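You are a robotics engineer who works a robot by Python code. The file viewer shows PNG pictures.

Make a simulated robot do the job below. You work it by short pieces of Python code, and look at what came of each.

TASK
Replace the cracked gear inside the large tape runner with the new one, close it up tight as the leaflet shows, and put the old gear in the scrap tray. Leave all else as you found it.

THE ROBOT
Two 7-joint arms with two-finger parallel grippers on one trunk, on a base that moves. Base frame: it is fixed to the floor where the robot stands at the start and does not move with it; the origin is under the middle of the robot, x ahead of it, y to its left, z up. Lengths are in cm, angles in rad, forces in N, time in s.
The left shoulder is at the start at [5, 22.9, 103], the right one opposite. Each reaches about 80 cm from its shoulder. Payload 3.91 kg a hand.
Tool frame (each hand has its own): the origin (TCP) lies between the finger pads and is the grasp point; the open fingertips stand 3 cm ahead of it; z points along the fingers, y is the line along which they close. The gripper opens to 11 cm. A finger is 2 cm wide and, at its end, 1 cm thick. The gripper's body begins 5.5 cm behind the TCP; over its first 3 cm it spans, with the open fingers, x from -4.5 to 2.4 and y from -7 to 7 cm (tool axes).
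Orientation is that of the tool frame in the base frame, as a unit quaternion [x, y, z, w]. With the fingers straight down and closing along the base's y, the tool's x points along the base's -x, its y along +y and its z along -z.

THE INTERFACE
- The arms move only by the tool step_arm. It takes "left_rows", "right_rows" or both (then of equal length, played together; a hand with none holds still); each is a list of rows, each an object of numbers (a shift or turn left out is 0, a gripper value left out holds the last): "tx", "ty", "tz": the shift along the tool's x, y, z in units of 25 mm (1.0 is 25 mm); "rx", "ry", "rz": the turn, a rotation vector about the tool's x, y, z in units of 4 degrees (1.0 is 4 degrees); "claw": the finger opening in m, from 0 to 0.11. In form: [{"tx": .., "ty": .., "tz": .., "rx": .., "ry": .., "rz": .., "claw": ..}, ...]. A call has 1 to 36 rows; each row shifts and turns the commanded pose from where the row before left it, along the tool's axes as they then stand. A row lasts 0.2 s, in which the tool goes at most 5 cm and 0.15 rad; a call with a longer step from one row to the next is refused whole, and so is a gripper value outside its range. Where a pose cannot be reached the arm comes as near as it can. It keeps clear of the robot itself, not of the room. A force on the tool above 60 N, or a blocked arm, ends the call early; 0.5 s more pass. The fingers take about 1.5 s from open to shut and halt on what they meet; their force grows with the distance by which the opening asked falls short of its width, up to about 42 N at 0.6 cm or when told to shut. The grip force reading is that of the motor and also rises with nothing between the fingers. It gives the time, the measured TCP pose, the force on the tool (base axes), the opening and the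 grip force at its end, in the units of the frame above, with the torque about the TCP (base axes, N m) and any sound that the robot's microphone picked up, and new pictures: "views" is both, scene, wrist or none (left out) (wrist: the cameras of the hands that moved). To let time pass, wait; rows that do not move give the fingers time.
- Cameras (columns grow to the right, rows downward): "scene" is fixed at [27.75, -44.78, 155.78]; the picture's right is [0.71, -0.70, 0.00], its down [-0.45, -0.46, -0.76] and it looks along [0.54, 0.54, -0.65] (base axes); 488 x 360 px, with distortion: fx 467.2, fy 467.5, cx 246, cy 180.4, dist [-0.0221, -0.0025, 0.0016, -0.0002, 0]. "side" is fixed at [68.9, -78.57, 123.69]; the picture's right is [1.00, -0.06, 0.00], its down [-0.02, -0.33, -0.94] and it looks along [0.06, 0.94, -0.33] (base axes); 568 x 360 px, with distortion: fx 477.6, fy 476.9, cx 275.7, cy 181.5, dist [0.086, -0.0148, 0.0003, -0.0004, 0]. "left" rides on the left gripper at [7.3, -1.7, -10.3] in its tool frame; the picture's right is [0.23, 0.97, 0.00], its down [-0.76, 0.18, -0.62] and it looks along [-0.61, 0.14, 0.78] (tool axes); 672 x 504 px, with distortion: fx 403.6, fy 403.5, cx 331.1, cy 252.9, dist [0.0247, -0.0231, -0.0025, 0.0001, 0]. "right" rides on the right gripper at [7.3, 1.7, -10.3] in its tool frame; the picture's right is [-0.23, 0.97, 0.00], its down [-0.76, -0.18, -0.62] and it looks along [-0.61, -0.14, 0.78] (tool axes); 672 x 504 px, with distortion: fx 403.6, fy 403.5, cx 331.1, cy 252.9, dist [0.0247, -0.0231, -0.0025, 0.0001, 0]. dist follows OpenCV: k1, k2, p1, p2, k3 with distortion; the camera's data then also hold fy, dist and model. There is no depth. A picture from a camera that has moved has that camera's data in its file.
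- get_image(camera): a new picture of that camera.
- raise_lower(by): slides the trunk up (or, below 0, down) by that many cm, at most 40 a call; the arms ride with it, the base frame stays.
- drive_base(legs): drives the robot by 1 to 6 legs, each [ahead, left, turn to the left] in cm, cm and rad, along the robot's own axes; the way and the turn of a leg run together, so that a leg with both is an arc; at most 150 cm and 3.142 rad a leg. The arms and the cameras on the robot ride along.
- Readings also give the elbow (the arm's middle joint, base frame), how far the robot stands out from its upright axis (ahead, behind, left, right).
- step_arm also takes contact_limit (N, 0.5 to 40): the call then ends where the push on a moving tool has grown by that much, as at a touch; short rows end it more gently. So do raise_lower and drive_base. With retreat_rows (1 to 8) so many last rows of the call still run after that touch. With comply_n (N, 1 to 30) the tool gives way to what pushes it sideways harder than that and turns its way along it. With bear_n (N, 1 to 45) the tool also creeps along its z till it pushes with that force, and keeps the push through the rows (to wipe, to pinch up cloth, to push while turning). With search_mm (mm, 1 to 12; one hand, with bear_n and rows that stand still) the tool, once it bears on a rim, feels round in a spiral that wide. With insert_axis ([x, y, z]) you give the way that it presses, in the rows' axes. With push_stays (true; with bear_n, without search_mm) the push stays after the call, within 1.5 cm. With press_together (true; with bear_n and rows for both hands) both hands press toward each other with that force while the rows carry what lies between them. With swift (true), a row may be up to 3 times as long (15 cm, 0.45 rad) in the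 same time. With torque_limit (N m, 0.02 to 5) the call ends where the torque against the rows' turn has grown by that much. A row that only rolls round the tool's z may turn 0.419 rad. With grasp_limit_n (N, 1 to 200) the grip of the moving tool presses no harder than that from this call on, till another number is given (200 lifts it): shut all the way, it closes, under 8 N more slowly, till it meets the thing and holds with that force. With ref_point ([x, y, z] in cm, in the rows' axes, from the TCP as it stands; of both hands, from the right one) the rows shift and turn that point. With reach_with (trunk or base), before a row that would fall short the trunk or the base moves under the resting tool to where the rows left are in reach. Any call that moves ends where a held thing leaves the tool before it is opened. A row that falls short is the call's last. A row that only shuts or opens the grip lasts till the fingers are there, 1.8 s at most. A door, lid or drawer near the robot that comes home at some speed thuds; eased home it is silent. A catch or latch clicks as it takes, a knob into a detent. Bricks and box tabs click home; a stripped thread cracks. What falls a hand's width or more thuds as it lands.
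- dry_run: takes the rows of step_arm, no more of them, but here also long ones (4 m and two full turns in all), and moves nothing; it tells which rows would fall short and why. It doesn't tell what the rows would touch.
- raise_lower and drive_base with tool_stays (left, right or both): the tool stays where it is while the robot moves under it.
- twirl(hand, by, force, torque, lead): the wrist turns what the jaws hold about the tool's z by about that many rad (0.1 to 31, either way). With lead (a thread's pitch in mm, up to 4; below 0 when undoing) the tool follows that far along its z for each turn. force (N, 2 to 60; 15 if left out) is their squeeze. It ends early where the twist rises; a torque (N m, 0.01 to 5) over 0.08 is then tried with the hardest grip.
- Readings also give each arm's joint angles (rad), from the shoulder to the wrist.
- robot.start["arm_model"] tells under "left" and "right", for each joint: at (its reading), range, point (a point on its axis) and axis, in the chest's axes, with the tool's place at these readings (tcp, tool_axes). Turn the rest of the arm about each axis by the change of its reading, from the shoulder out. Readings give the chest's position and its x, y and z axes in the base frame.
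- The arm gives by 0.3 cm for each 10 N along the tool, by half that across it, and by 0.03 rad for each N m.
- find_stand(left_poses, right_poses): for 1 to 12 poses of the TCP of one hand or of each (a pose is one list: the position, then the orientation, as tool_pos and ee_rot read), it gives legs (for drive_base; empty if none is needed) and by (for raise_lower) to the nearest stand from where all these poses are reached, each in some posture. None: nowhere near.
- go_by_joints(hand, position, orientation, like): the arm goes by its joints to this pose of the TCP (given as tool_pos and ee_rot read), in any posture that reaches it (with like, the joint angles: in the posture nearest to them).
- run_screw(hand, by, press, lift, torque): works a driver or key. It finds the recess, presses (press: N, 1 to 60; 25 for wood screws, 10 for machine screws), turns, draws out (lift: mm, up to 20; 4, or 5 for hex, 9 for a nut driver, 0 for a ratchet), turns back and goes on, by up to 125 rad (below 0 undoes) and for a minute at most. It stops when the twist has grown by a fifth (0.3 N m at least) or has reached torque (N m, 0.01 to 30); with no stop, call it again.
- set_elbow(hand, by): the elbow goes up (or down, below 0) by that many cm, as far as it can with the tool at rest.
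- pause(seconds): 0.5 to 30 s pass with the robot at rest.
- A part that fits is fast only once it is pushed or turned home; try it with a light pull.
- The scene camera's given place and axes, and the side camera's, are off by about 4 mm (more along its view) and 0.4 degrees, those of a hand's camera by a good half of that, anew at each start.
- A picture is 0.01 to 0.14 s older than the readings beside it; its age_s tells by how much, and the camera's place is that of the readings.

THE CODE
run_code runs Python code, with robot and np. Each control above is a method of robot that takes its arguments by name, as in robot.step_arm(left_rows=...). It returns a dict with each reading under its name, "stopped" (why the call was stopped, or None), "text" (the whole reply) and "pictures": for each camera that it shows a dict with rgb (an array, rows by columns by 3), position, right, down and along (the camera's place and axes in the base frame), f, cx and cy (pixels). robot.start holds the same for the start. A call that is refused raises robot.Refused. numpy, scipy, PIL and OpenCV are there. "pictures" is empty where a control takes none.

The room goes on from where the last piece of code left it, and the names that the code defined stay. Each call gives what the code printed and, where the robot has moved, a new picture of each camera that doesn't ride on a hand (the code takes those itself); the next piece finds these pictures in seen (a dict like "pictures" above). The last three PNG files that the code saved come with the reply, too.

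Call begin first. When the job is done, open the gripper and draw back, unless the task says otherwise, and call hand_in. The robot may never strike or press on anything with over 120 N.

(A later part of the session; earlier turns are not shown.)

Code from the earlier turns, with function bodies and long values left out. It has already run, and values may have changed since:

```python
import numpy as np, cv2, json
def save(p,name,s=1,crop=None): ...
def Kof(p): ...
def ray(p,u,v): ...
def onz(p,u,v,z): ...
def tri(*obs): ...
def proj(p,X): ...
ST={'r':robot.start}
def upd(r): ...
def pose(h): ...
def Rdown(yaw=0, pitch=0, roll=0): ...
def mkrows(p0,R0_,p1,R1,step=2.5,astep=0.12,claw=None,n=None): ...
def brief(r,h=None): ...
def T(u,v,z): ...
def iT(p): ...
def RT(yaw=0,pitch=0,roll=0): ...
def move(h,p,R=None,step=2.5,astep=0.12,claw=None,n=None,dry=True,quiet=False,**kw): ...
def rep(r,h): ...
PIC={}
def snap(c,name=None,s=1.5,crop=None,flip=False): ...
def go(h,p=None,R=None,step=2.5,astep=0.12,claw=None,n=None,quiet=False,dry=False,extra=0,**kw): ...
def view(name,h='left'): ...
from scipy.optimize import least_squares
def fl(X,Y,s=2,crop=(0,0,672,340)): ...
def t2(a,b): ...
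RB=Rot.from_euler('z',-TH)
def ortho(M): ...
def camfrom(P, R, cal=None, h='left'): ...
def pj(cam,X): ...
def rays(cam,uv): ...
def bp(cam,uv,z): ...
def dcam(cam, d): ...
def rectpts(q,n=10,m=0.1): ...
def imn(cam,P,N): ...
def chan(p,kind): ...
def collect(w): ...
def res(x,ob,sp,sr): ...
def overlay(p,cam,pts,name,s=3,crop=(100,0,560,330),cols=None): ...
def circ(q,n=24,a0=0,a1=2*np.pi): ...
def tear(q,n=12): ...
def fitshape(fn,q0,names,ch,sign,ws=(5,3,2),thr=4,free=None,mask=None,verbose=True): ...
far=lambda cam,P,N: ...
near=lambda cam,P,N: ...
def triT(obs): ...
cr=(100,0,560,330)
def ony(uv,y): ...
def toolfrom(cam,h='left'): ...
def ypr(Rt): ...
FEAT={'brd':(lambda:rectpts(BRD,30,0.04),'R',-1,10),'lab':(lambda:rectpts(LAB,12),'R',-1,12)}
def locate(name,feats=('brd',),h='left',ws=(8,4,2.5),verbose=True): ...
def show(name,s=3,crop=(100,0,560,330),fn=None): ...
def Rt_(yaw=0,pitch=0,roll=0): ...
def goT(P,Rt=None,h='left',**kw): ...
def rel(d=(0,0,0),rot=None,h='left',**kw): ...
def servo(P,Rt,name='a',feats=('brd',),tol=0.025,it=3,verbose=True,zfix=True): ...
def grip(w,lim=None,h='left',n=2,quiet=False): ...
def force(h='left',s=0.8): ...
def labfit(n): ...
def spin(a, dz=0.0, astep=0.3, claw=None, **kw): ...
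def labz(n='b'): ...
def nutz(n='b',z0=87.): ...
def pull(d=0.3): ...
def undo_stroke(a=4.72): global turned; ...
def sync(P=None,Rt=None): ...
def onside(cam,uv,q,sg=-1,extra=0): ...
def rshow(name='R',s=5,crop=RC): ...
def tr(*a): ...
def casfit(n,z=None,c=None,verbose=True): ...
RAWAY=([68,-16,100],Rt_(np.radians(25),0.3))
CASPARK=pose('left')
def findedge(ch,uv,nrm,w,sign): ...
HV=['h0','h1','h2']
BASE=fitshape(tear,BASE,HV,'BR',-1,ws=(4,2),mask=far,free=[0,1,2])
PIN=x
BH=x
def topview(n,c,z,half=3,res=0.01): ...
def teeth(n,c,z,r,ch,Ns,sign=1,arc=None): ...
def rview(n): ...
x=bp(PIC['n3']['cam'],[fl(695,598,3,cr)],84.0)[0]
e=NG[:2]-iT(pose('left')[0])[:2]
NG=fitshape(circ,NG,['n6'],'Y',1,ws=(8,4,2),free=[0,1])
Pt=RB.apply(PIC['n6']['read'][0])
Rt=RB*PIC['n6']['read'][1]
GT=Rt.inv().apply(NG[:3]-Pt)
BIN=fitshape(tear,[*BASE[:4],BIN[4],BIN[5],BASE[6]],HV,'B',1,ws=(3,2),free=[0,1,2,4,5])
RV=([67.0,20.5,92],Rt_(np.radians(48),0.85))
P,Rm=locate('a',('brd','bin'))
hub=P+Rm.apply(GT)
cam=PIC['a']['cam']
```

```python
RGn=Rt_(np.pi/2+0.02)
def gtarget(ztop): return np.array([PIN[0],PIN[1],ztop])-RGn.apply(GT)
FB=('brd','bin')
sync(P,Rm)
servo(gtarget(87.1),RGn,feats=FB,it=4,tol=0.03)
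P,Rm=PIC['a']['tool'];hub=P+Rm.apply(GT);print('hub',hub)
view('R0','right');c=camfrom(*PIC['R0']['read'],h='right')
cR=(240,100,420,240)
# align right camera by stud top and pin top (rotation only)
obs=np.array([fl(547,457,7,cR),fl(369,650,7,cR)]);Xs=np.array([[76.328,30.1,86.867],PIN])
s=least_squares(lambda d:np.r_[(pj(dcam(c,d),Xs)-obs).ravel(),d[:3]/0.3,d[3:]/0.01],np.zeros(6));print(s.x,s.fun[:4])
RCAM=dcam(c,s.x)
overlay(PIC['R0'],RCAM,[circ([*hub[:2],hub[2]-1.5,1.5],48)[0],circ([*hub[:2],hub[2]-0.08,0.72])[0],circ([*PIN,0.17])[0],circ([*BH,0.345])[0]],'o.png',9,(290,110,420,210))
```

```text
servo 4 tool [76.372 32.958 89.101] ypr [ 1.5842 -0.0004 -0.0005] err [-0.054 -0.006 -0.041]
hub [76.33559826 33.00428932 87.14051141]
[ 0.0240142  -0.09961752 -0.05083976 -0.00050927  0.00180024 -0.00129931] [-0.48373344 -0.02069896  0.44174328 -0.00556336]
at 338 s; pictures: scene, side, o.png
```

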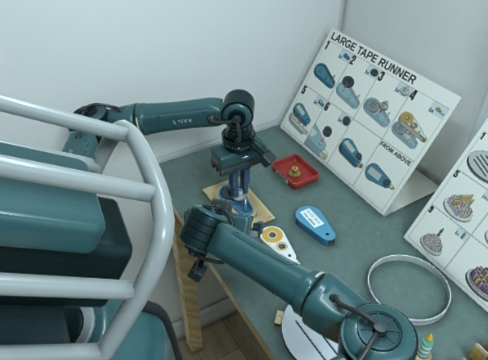

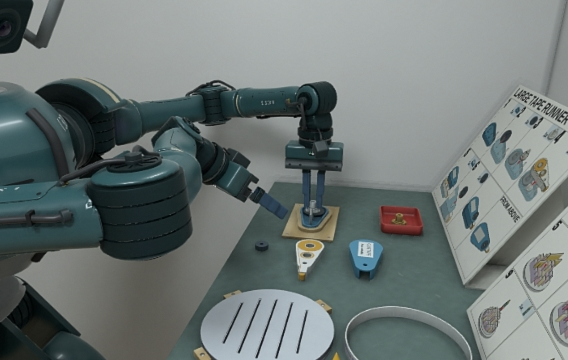

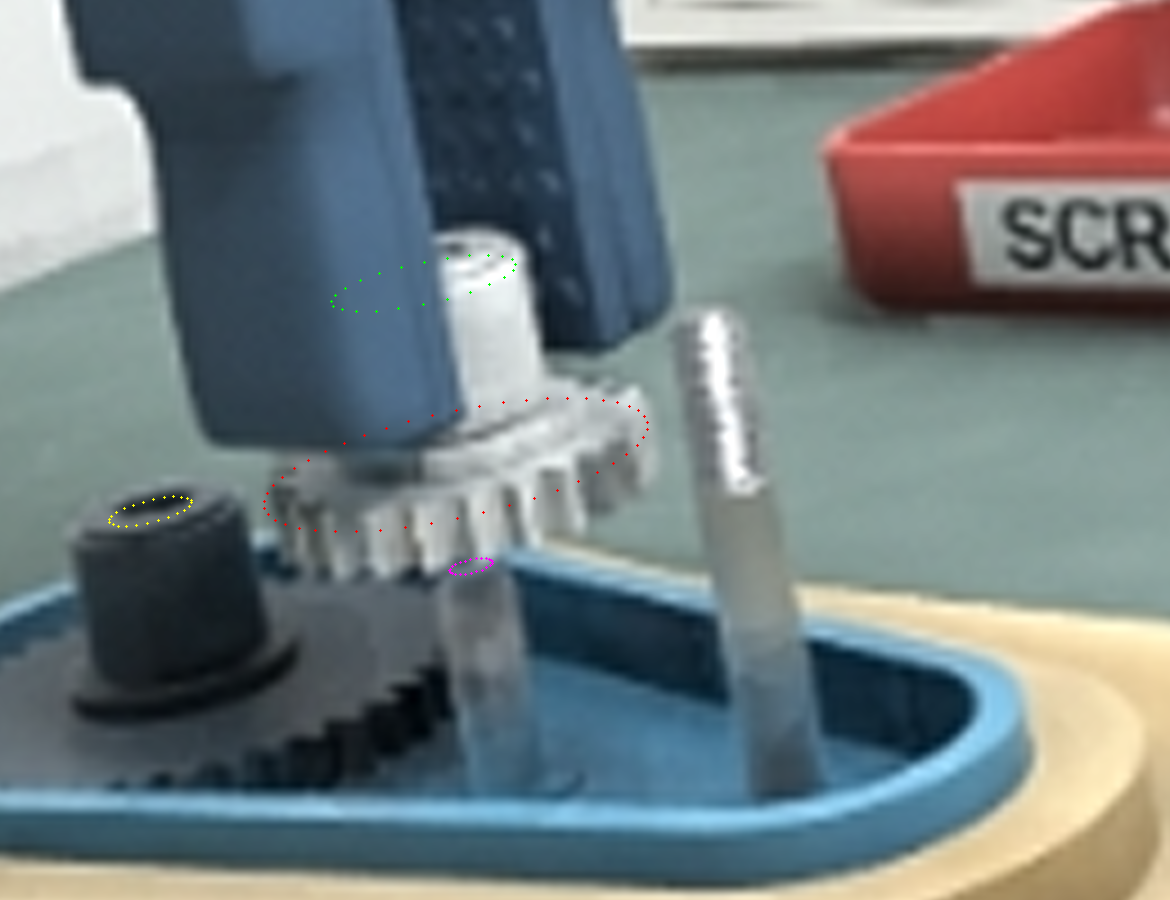

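```python
GT=np.array([0.018,0.023,1.85])
servo(gtarget(87.05),RGn,feats=FB,it=4,tol=0.035)
P,Rm=PIC['a']['tool'];print('hub',P+Rm.apply(GT))
def state(feats=FB,off=None,n='a'):
    view(n);P,Rm=locate(n,feats,verbose=False);r=ST['r']
    X=P+Rm.apply(off) if off is not None else P
    print('   at',X.round(3),'ypr',ypr(Rm).round(3),'F',iT(r['left_force']),r.get('sound'))
    return X
r=rel((0,0,-0.7),step=0.08,contact_limit=2.5,quiet=True);X=state(off=GT)
if not r['stopped']:
    r=rel((PIN[0]-X[0],PIN[1]-X[1],-0.6),step=0.08,contact_limit=2.5,quiet=True);X=state(off=GT)
show('a',5,(190,10,500,230));rshow('R0',9,(290,90,420,200))
```

```text
servo 4 tool [76.294 33.    88.925] ypr [ 1.5928 -0.0005 -0.0009] err [ 0.009  0.018 -0.025]
hub [76.27317541 32.98041758 87.07515843]
   at [76.309 32.965 86.394] ypr [ 1.593 -0.    -0.001] F [ 0.91  0.45 -0.3 ] None
   at [76.329 32.922 85.722] ypr [ 1.593  0.001 -0.007] F [ 0.07 -1.43  0.4 ] None
at 344 s; pictures: scene, side, a.png, R0.png
```

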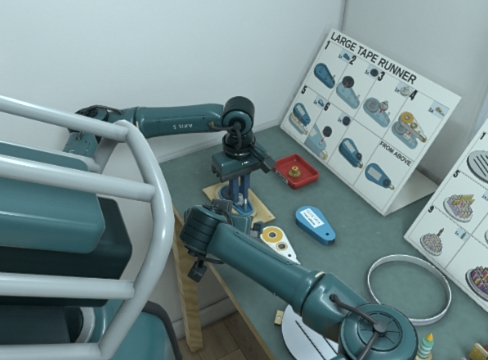

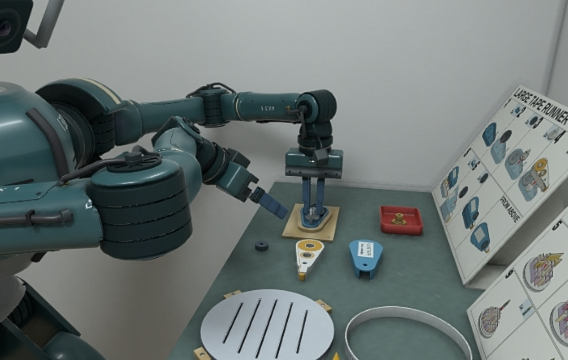

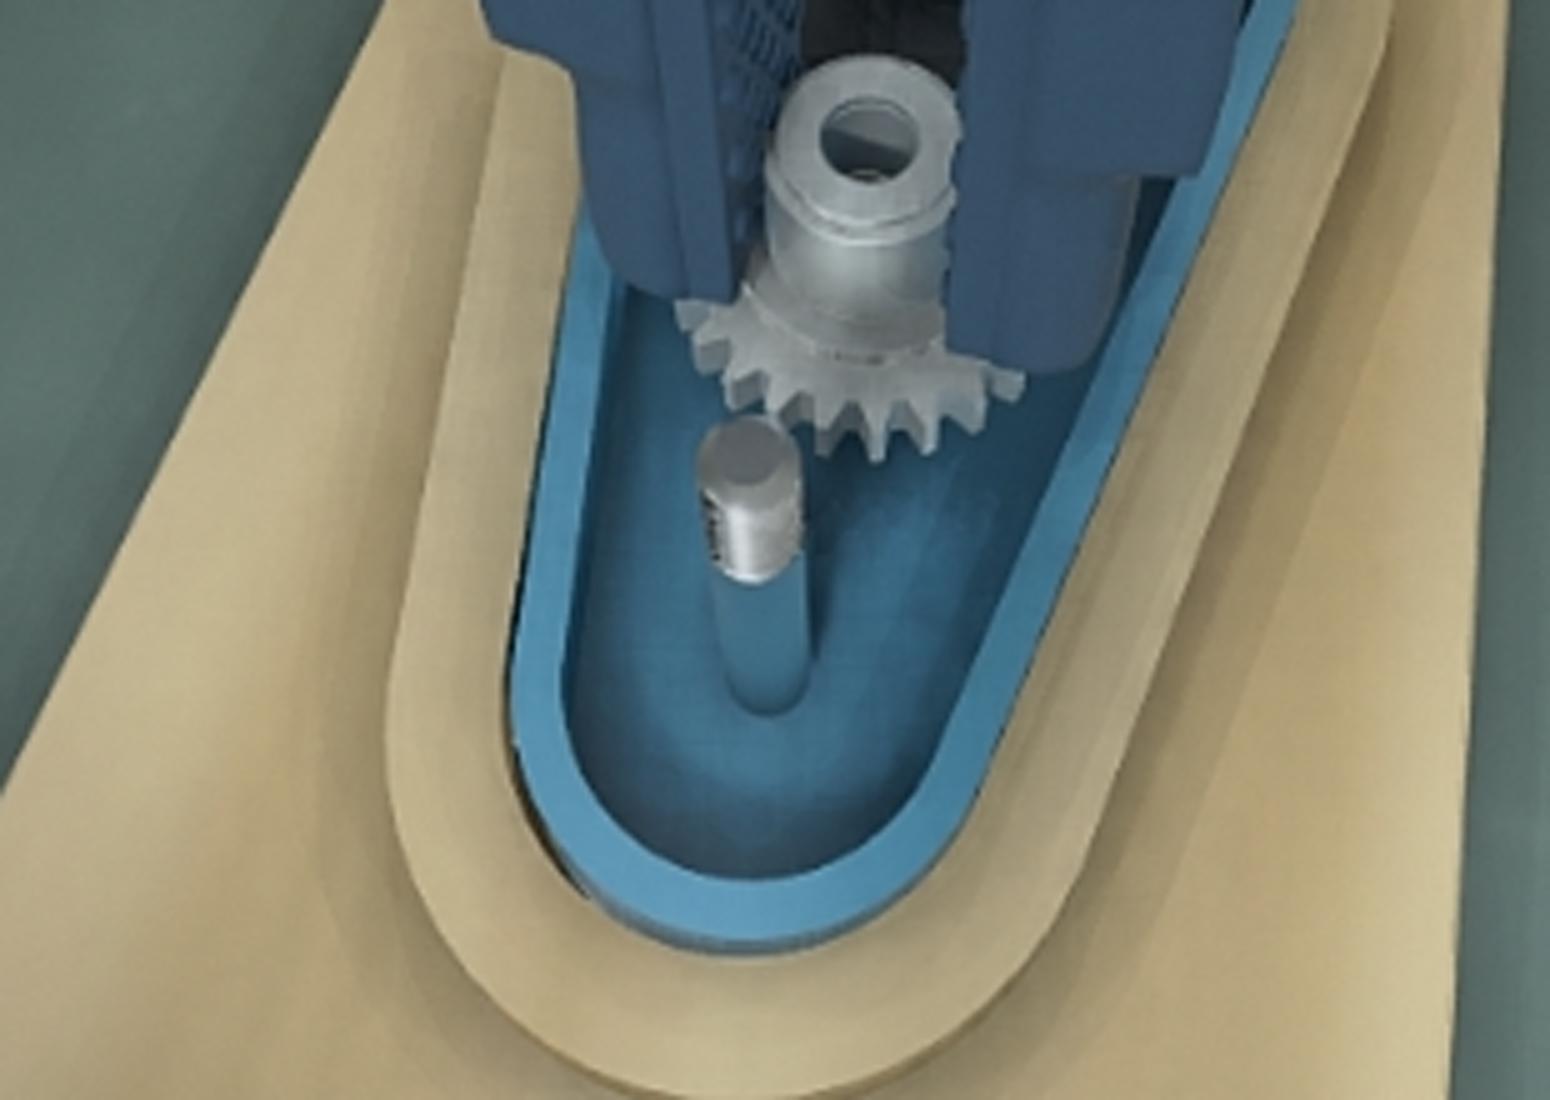

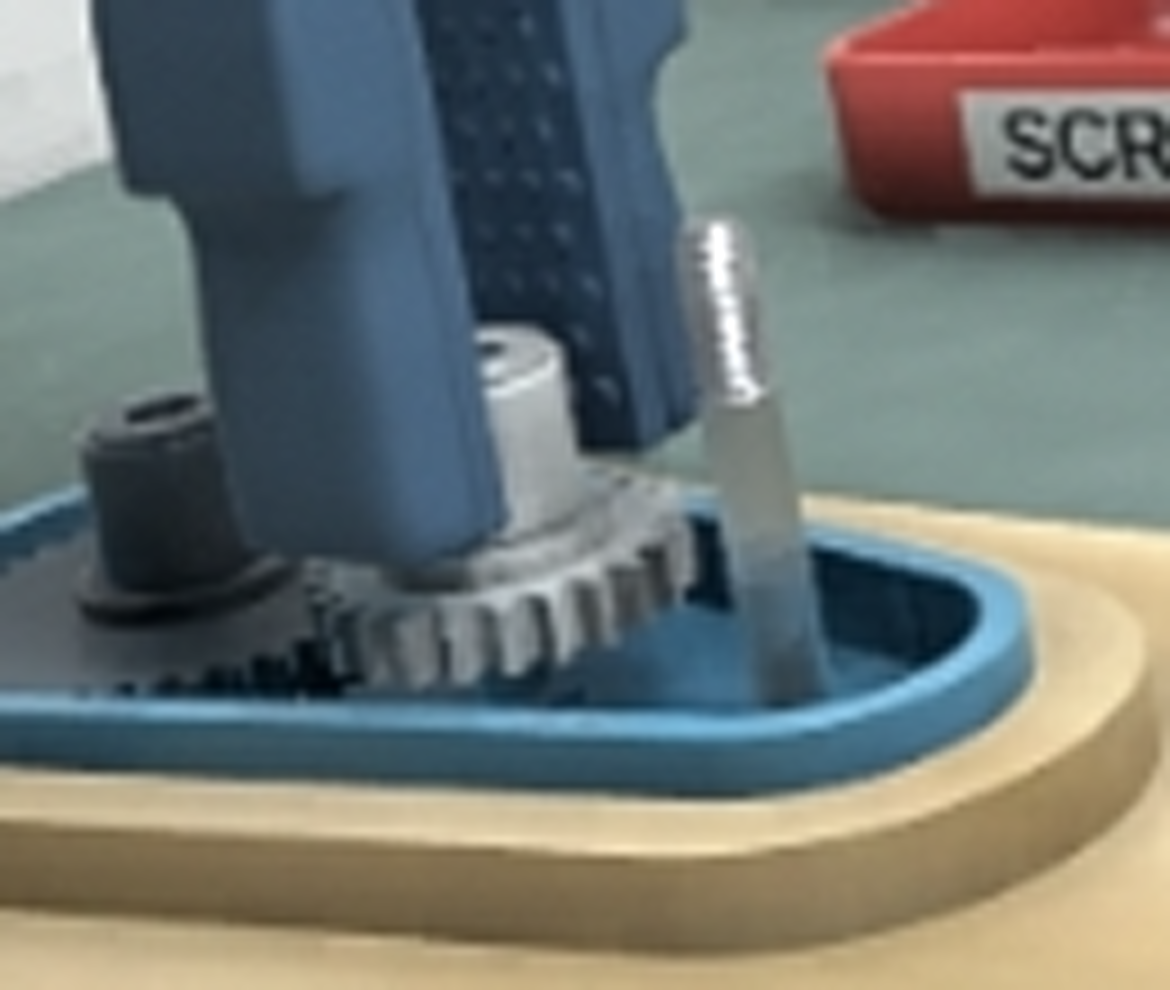

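```python
def gphase(n='a'):
    P,Rm=PIC[n]['tool'];h0=P+Rm.apply(GT)
    h=fitshape(circ,[*h0,0.345],[n],'Y',1,ws=(3,2),free=[0,1])
    for dz in (1.5,):
        for r_ in (1.38,1.44): print(teeth(n,h,h[2]-dz,r_,'R',[24],arc=(-np.pi/2-0.524,-np.pi/2+0.785)))
    return h
h=gphase()
tv=topview('a',h,h[2]-1.5,2,0.005)
for k in range(24):
    a=0.08+k*np.pi/12;cv2.circle(tv,(int(400-1.5*np.sin(a)/0.005),int(400-1.5*np.cos(a)/0.005)),4,(255,0,0),-1)
save(tv,'tv.png')
```

```text
[76.329 32.938 85.722  0.345] n 24 med 0.06
[(np.float64(11.1), 24, np.float64(0.0289))]
[(np.float64(10.6), 24, np.float64(0.0274))]
at 344 s; pictures: tv.png
```

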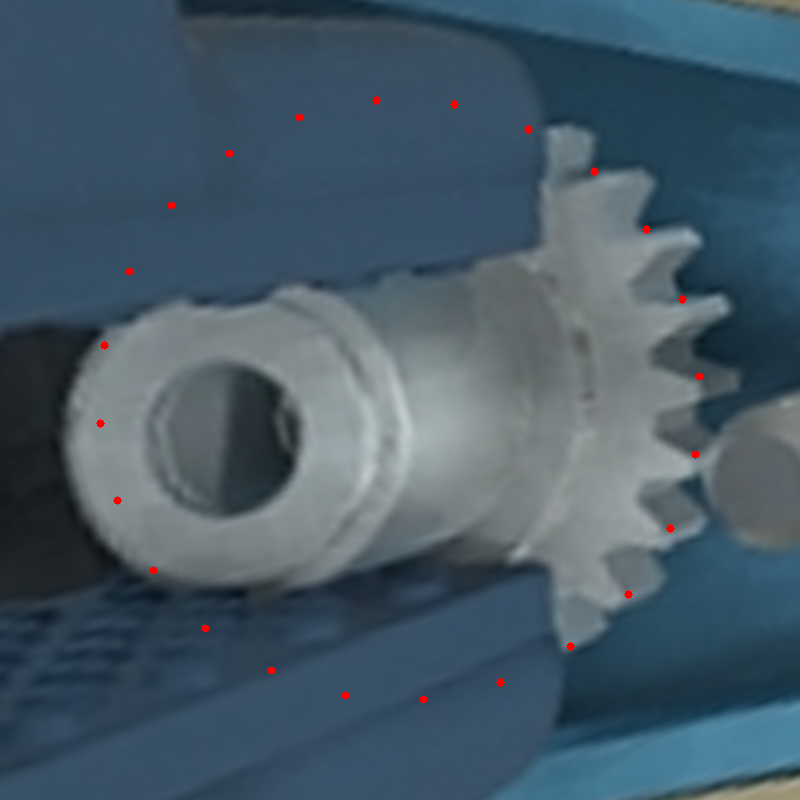

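```python
rel((-0.04,0.06,0),(0,0,0.048),quiet=True,extra=2);X=state(off=GT);h=gphase()
r=rel((0,0,-0.8),step=0.05,contact_limit=2.5);X=state(off=GT);h=gphase();print(force())
show('a',5,(190,10,500,230));rshow('R0',9,(290,90,420,200))
```

```text
at [76.25  32.955 85.62 ] ypr [ 1.637  0.002 -0.007] F [-0.12 -0.34  0.5 ] None
[76.249 32.971 85.62   0.345] n 24 med 0.06
[(np.float64(12.8), 24, np.float64(0.0714))]
[(np.float64(12.5), 24, np.float64(0.0712))]
left uvz [76.36 33.02 86.97] ypr [ 1.636 -0.     0.   ] F [-0.35  0.53  1.8 ] T [-0.02, 0.0, -0.01] w 1.35 g 9.9 elb [ 50.39  47.76 102.34] {'t': 348.4, "left joints allow a turn about the tool's z of": [2.094, -3.84]}
   at [76.356 32.982 85.047] ypr [1.637 0.002 0.004] F [-0.35  0.53  1.8 ] None
[76.356 32.999 85.047  0.345] n 24 med 0.09
[(np.float64(13.6), 24, np.float64(0.0579))]
[(np.float64(12.1), 24, np.float64(0.0566))]
(array([1.16, 0.31, 2.7 ]), array([-0.  ,  0.01, -0.03]))
at 349 s; pictures: scene, side, a.png, R0.png
```

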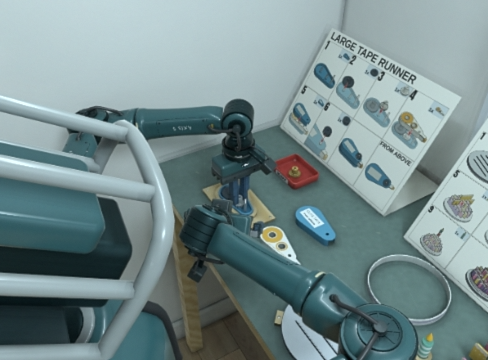

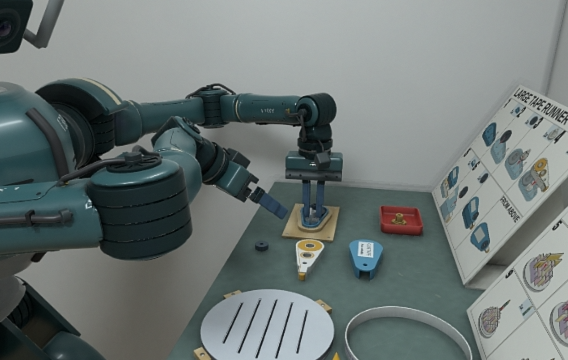

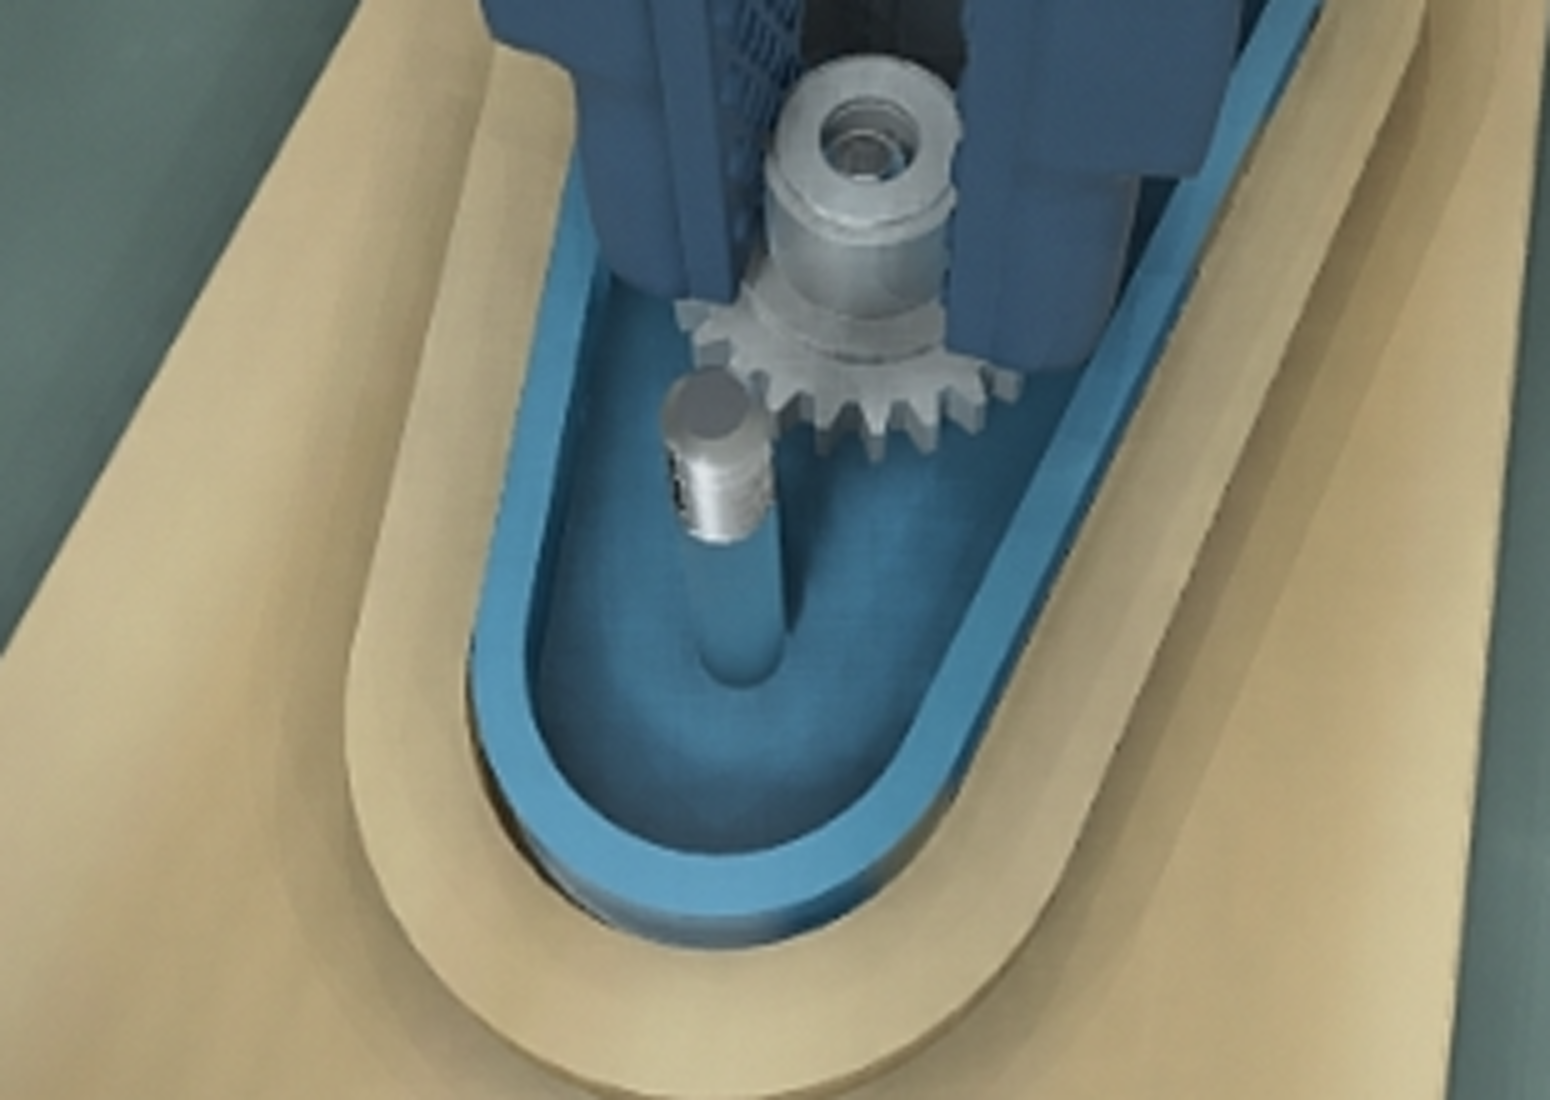

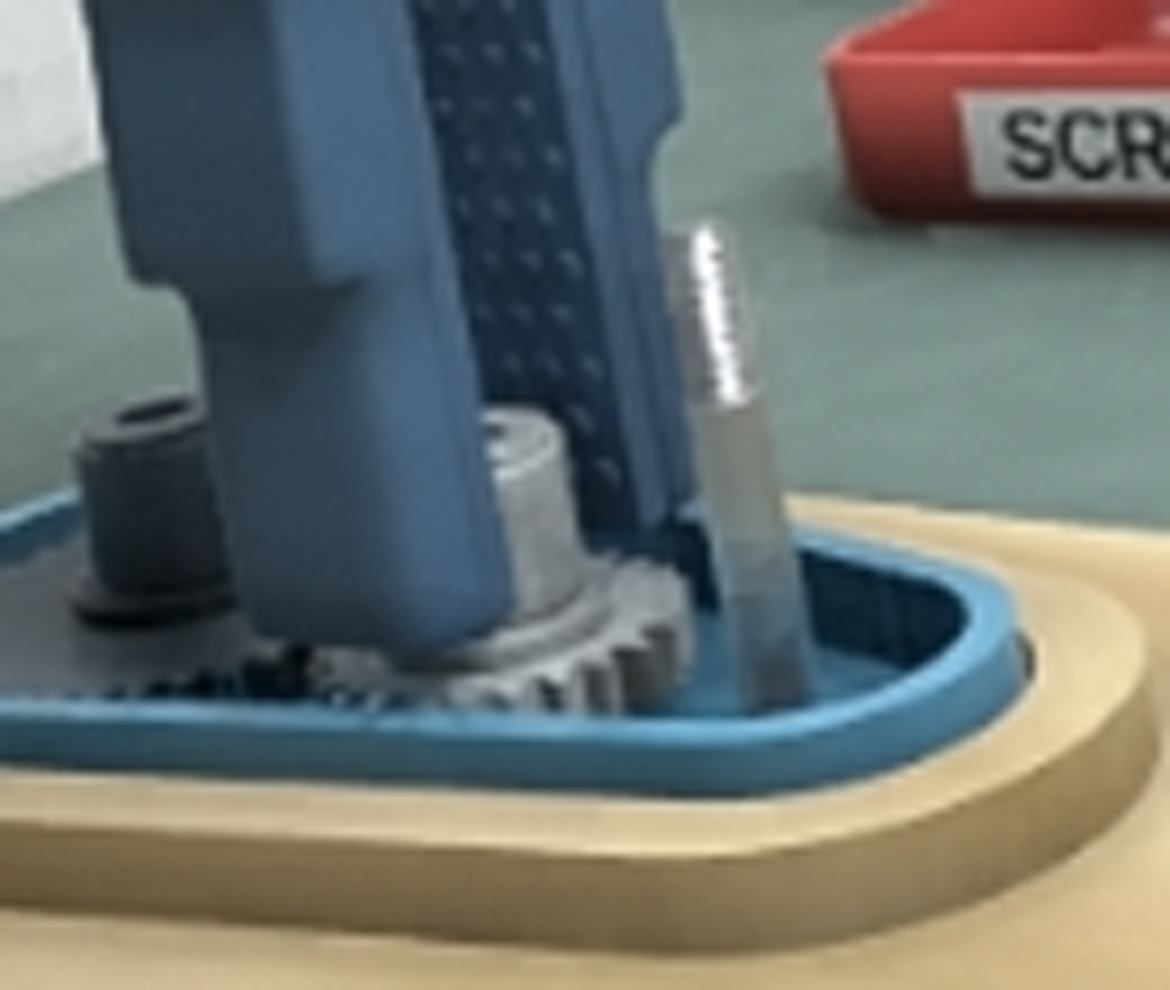

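```python
grip(0.028,quiet=True)
view('a');sync(*locate('a'))
rel((0,0,4.2),step=0.6,quiet=True)
goT([76.25,35.0,91],Rt_(np.pi/2),claw=0.09,quiet=True,dry=True);view('m0');locate('m0')
goT([76.25,34.0,91],Rt_(np.pi),quiet=True,dry=True);view('m1');locate('m1');show('m1',5,(190,30,500,230))
goT([76.25,35.0,91],Rt_(np.radians(262)),quiet=True,dry=True);view('m2');locate('m2')
MV=['m0','m1','m2']
BASE=fitshape(tear,BASE,MV,'BR',-1,ws=(6,4,2),mask=far,free=[0,1,2,6])
BIN=fitshape(tear,[*BASE[:4],BIN[4],BIN[5],BASE[6]],MV,'B',1,ws=(3,2),free=[0,1,2])
G2n=fitshape(circ,[76.3,33.08,85.04,0.345],MV,'Y',1,ws=(5,3,2))
G1n=fitshape(circ,[76.22,36.78,85.05,0.345],MV,'Y',1,ws=(4,2),free=[0,1])
for n in MV: print(n,teeth(n,G2n,83.54,1.42,'R',[24]), teeth(n,G1n,83.54,2.33,'R',[40]))
save(np.hstack([topview('m1',[76.3,34.5],83.54,3,0.009),topview('m2',[76.3,34.5],83.54,3,0.009)]),'tv.png')
rshow('R0',6,(260,90,470,220))
```

```text
a tool [76.351 33.147 86.691] ypr [ 1.6362  0.0005 -0.0003] d [ 0.001  0.    -0.069  0.001 -0.     0.   ] n [37] med 0.04
m0 tool [76.092 34.859 91.043] ypr [1.5732 0.0028 0.0064] d [-0.016  0.038  0.073  0.001  0.     0.001] n [74] med 0.04
m1 tool [76.135 33.913 91.072] ypr [-3.1377  0.0037 -0.003 ] d [-0.087 -0.017  0.022 -0.001  0.001 -0.001] n [79] med 0.04
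m2 tool [76.163 34.939 90.999] ypr [-1.7029 -0.0044 -0.0049] d [-0.01   0.049  0.019 -0.002 -0.     0.   ] n [82] med 0.07
[76.288 29.967  0.002  6.82   3.019  1.672 83.711] n 118 med 0.07
[76.284 29.969  0.002  6.82   2.675  1.329 83.711] n 166 med 0.11
[76.33  33.083 85.036  0.347] n 72 med 0.08
[76.28  36.735 85.05   0.345] n 54 med 0.16
m0 [(np.float64(32.7), 24, np.float64(0.0647))] [(np.float64(9.1), 40, np.float64(0.0483))]
m1 [(np.float64(27.7), 24, np.float64(0.0643))] [(np.float64(7.2), 40, np.float64(0.0449))]
m2 [(np.float64(32.7), 24, np.float64(0.0676))] [(np.float64(8.4), 40, np.float64(0.0507))]
at 359 s; pictures: scene, side, m1.png, tv.png, R0.png
```

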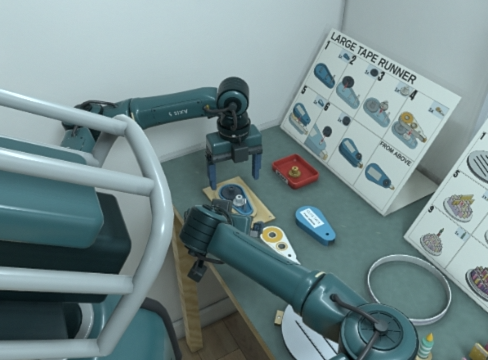

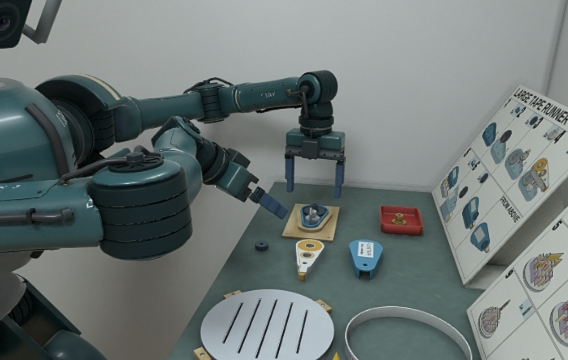

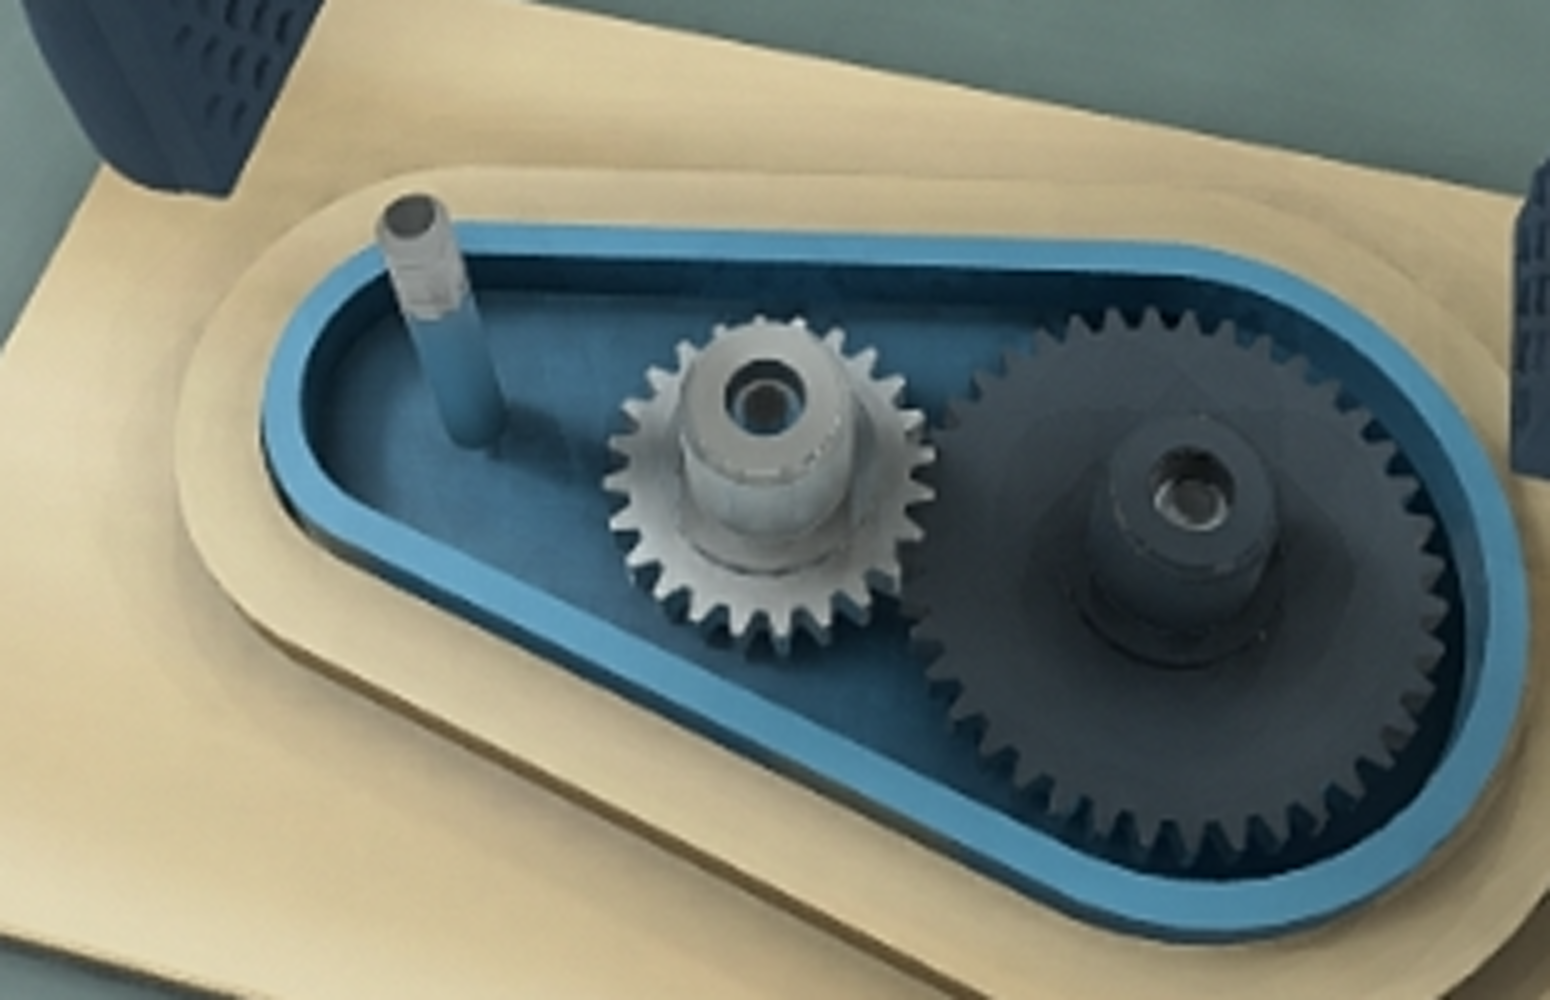

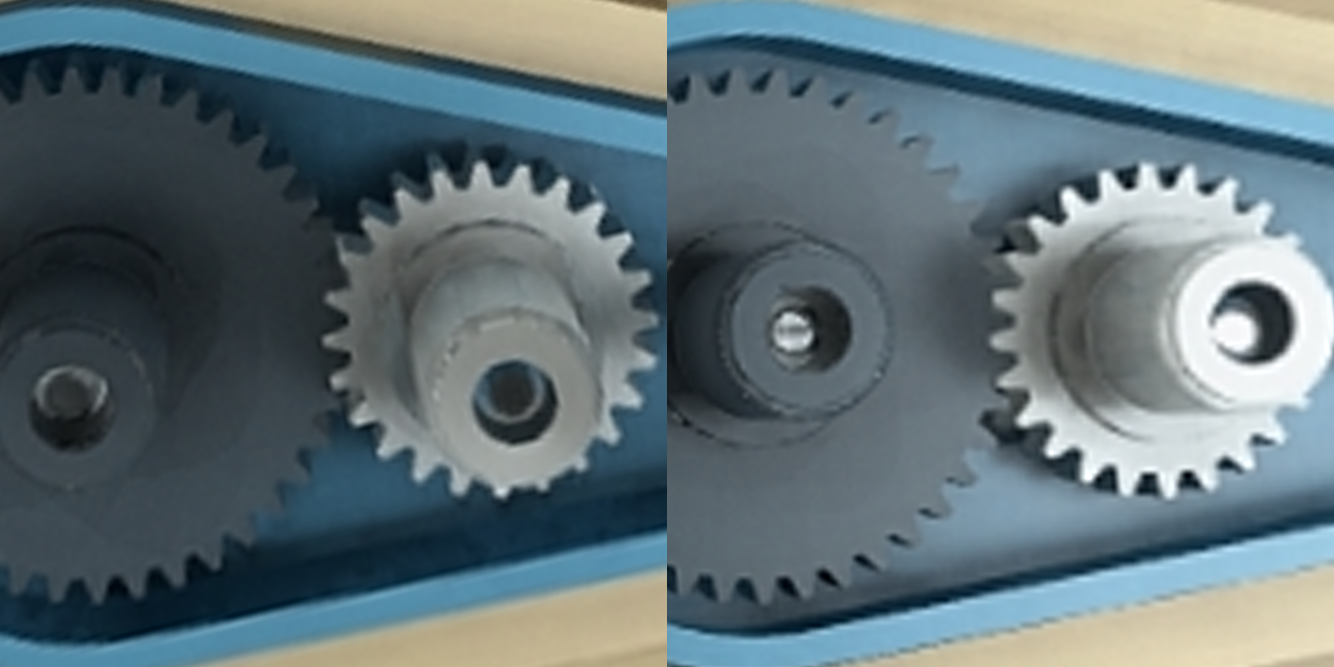

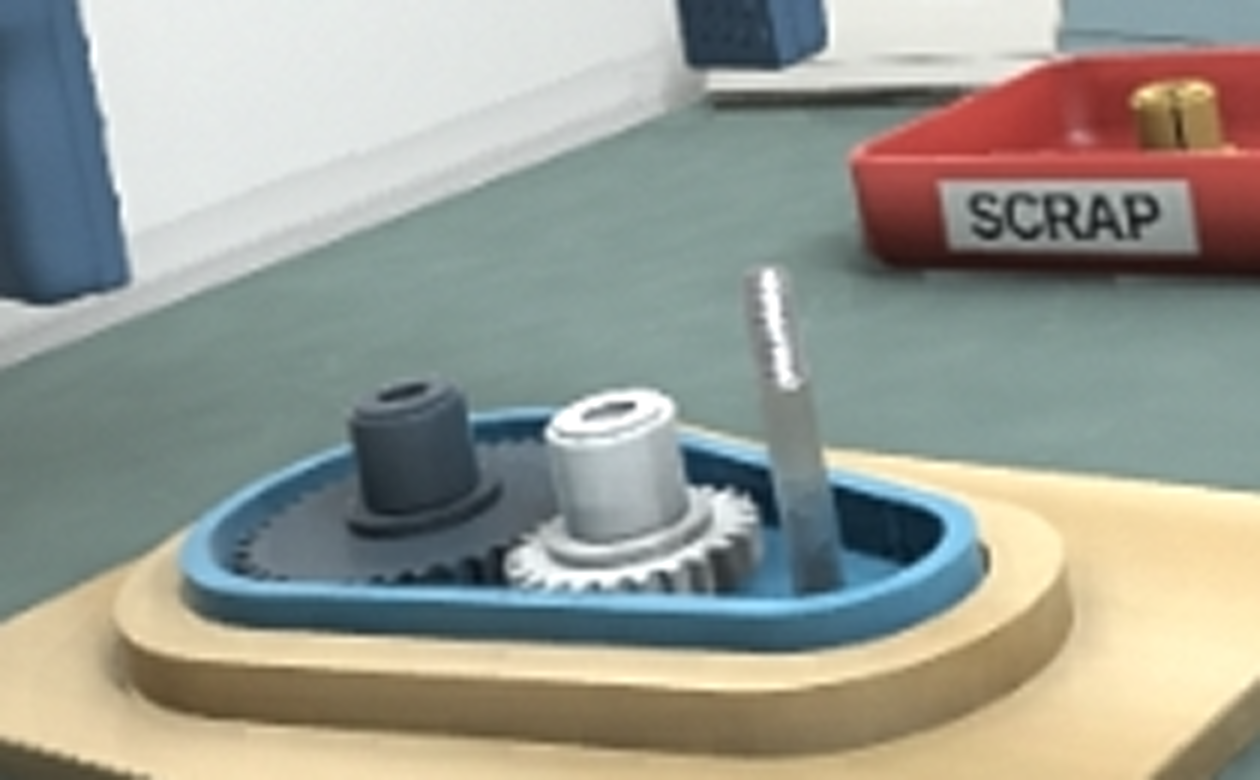

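```python
def rightaway():
    goT([64,5,97],Rt_(np.radians(40),0.6),h='right',dry=True,quiet=True);goT(*RAWAY,h='right',dry=True,quiet=True)
def rightback():
    goT([64,5,97],Rt_(np.radians(40),0.6),h='right',dry=True,quiet=True);goT(*RV,h='right',dry=True,quiet=True)
rightaway()
rel((0,0,2),quiet=True);spin(-np.radians(172),astep=0.25)
Pc=RB.apply(CASPARK[0])
goT([Pc[0],Pc[1],92],Rt_(np.pi/2),claw=0.066,dry=True,quiet=True)
goT([Pc[0],Pc[1],87.5],step=1,quiet=True,extra=1)
rview('p0');locate('p0')
b,s=casfit('p0',83.45,c=([Pc[0],Pc[1]+0.12],[Pc[0],Pc[1]-3.6]))
overlay(PIC['p0'],PIC['p0']['cam'],[circ(b)[0],circ(s)[0]],'o.png')
```

```text
p0 tool [77.536 20.369 87.472] ypr [1.5694 0.0075 0.0032] d [ 0.041 -0.05  -0.018 -0.001 -0.001  0.   ] n [12] med 0.06
cas big [77.457 20.644 83.427] small [77.453 16.922 83.446] ang -0.001
at 370 s; pictures: scene, side, o.png
```

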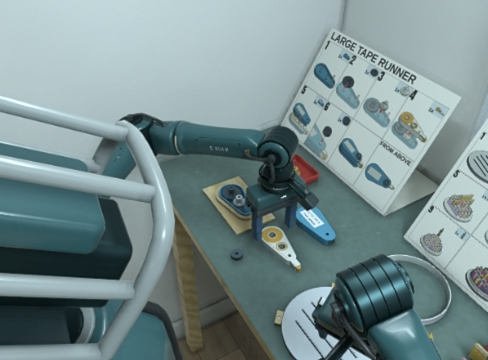

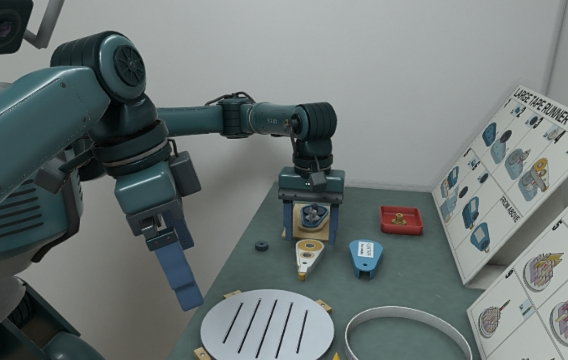

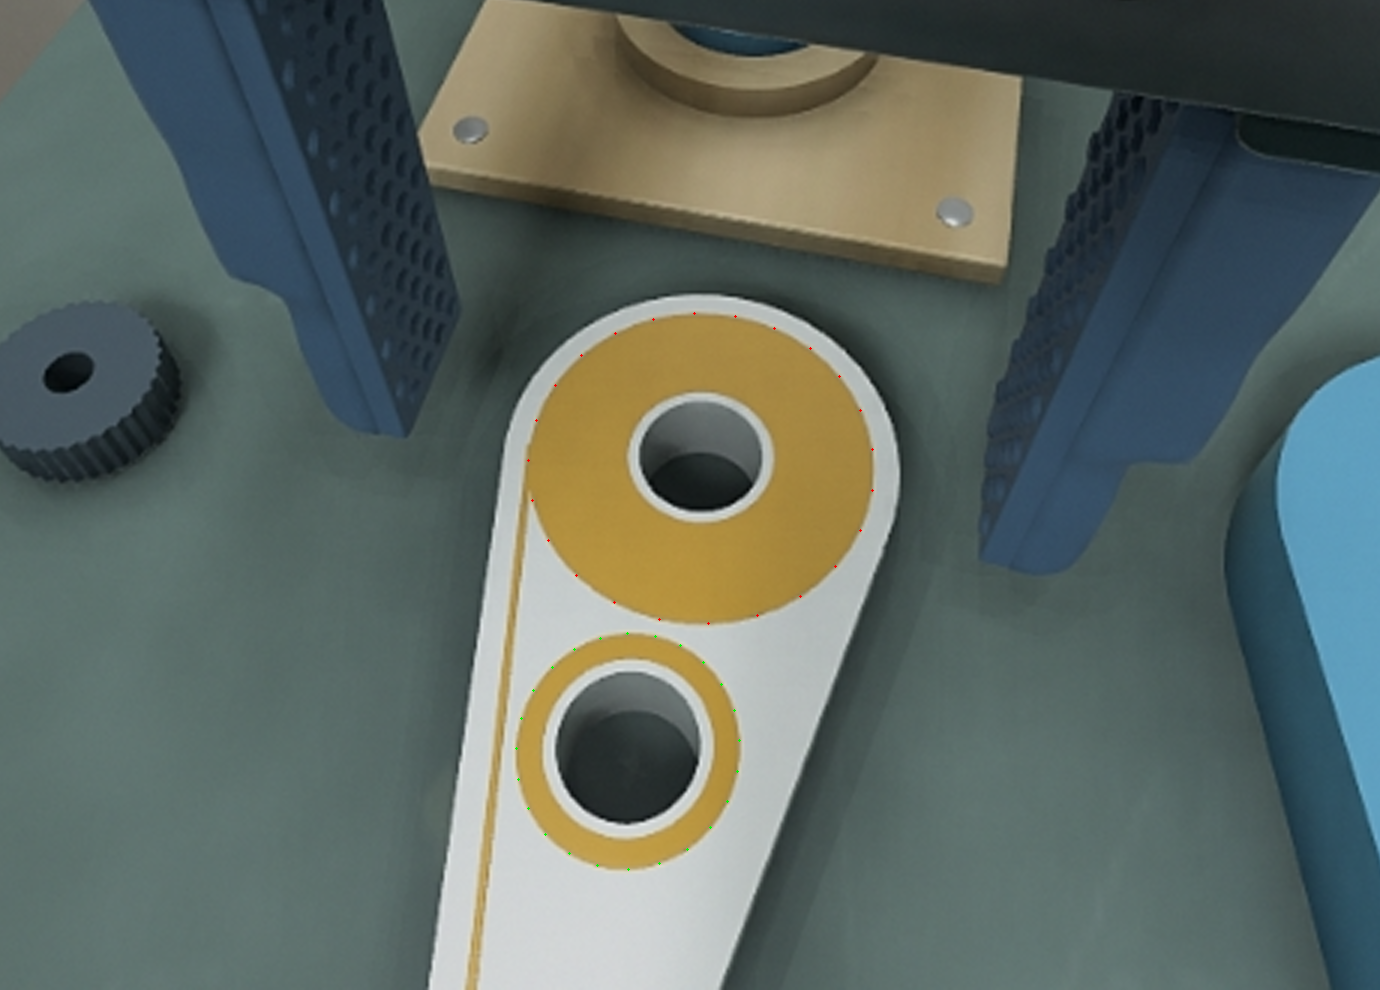

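```python
P,Rm=PIC['p0']['tool'];sync(P,Rm)
goT([b[0]+0.01,b[1]-0.13,85.35],Rt_(np.pi/2),step=0.4,contact_limit=4)
grip(0,12);print(force())
rel((0,0,1),step=0.2,quiet=True)
rel((0,0,6.5),step=1,quiet=True)
def inhand_cas(n):
    # fit in a frame where the tool is nominally placed
    p=PIC[n];keep=p.get('cam');P0=np.array([0,0,0.]);R0_=Rt_(np.pi/2)
    p['cam']=camfrom(T(*P0),RB.inv()*R0_)
    b,s=casfit(n,-1.9,c=([0,0.13],[0,-3.59]))
    p['cam']=keep
    return R0_.inv().apply(b[:3]),R0_.inv().apply(s[:3])
view('p1');KB,KS=inhand_cas('p1');print(inhand_cas('cas0'))
show('p1')
```

```text
left uvz [77.38 20.39 85.29] ypr [ 1.572 -0.006 -0.001] F [0.41 0.01 0.2 ] T [-0.01, 0.01, -0.01] w 6.65 g 0.0 elb [ 57.23  42.68 100.95] {'t': 372.0, "left joints allow a turn about the tool's z of": [2.269, -3.665]}
left uvz [77.35 20.33 85.29] ypr [ 1.576 -0.003 -0.   ] F [ 0.53 -0.06 -0.1 ] T [-0.06, 0.0, -0.03] w 5.07 g 11.3 elb [ 57.23  42.68 100.95] {'t': 374.0, "left joints allow a turn about the tool's z of": [2.269, -3.665]}
(array([-0.52,  0.38, -0.7 ]), array([-0.01, -0.  , -0.01]))
cas big [-0.022  0.163 -1.853] small [-0.032 -3.553 -1.855] ang -0.0026
cas big [-0.024  0.124 -1.898] small [-0.016 -3.596 -1.881] ang 0.0022
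(array([-0.12369082,  0.02420232,  1.89837111]), array([3.59597933, 0.01588868, 1.88134474]))
at 378 s; pictures: scene, side, p1.png
```

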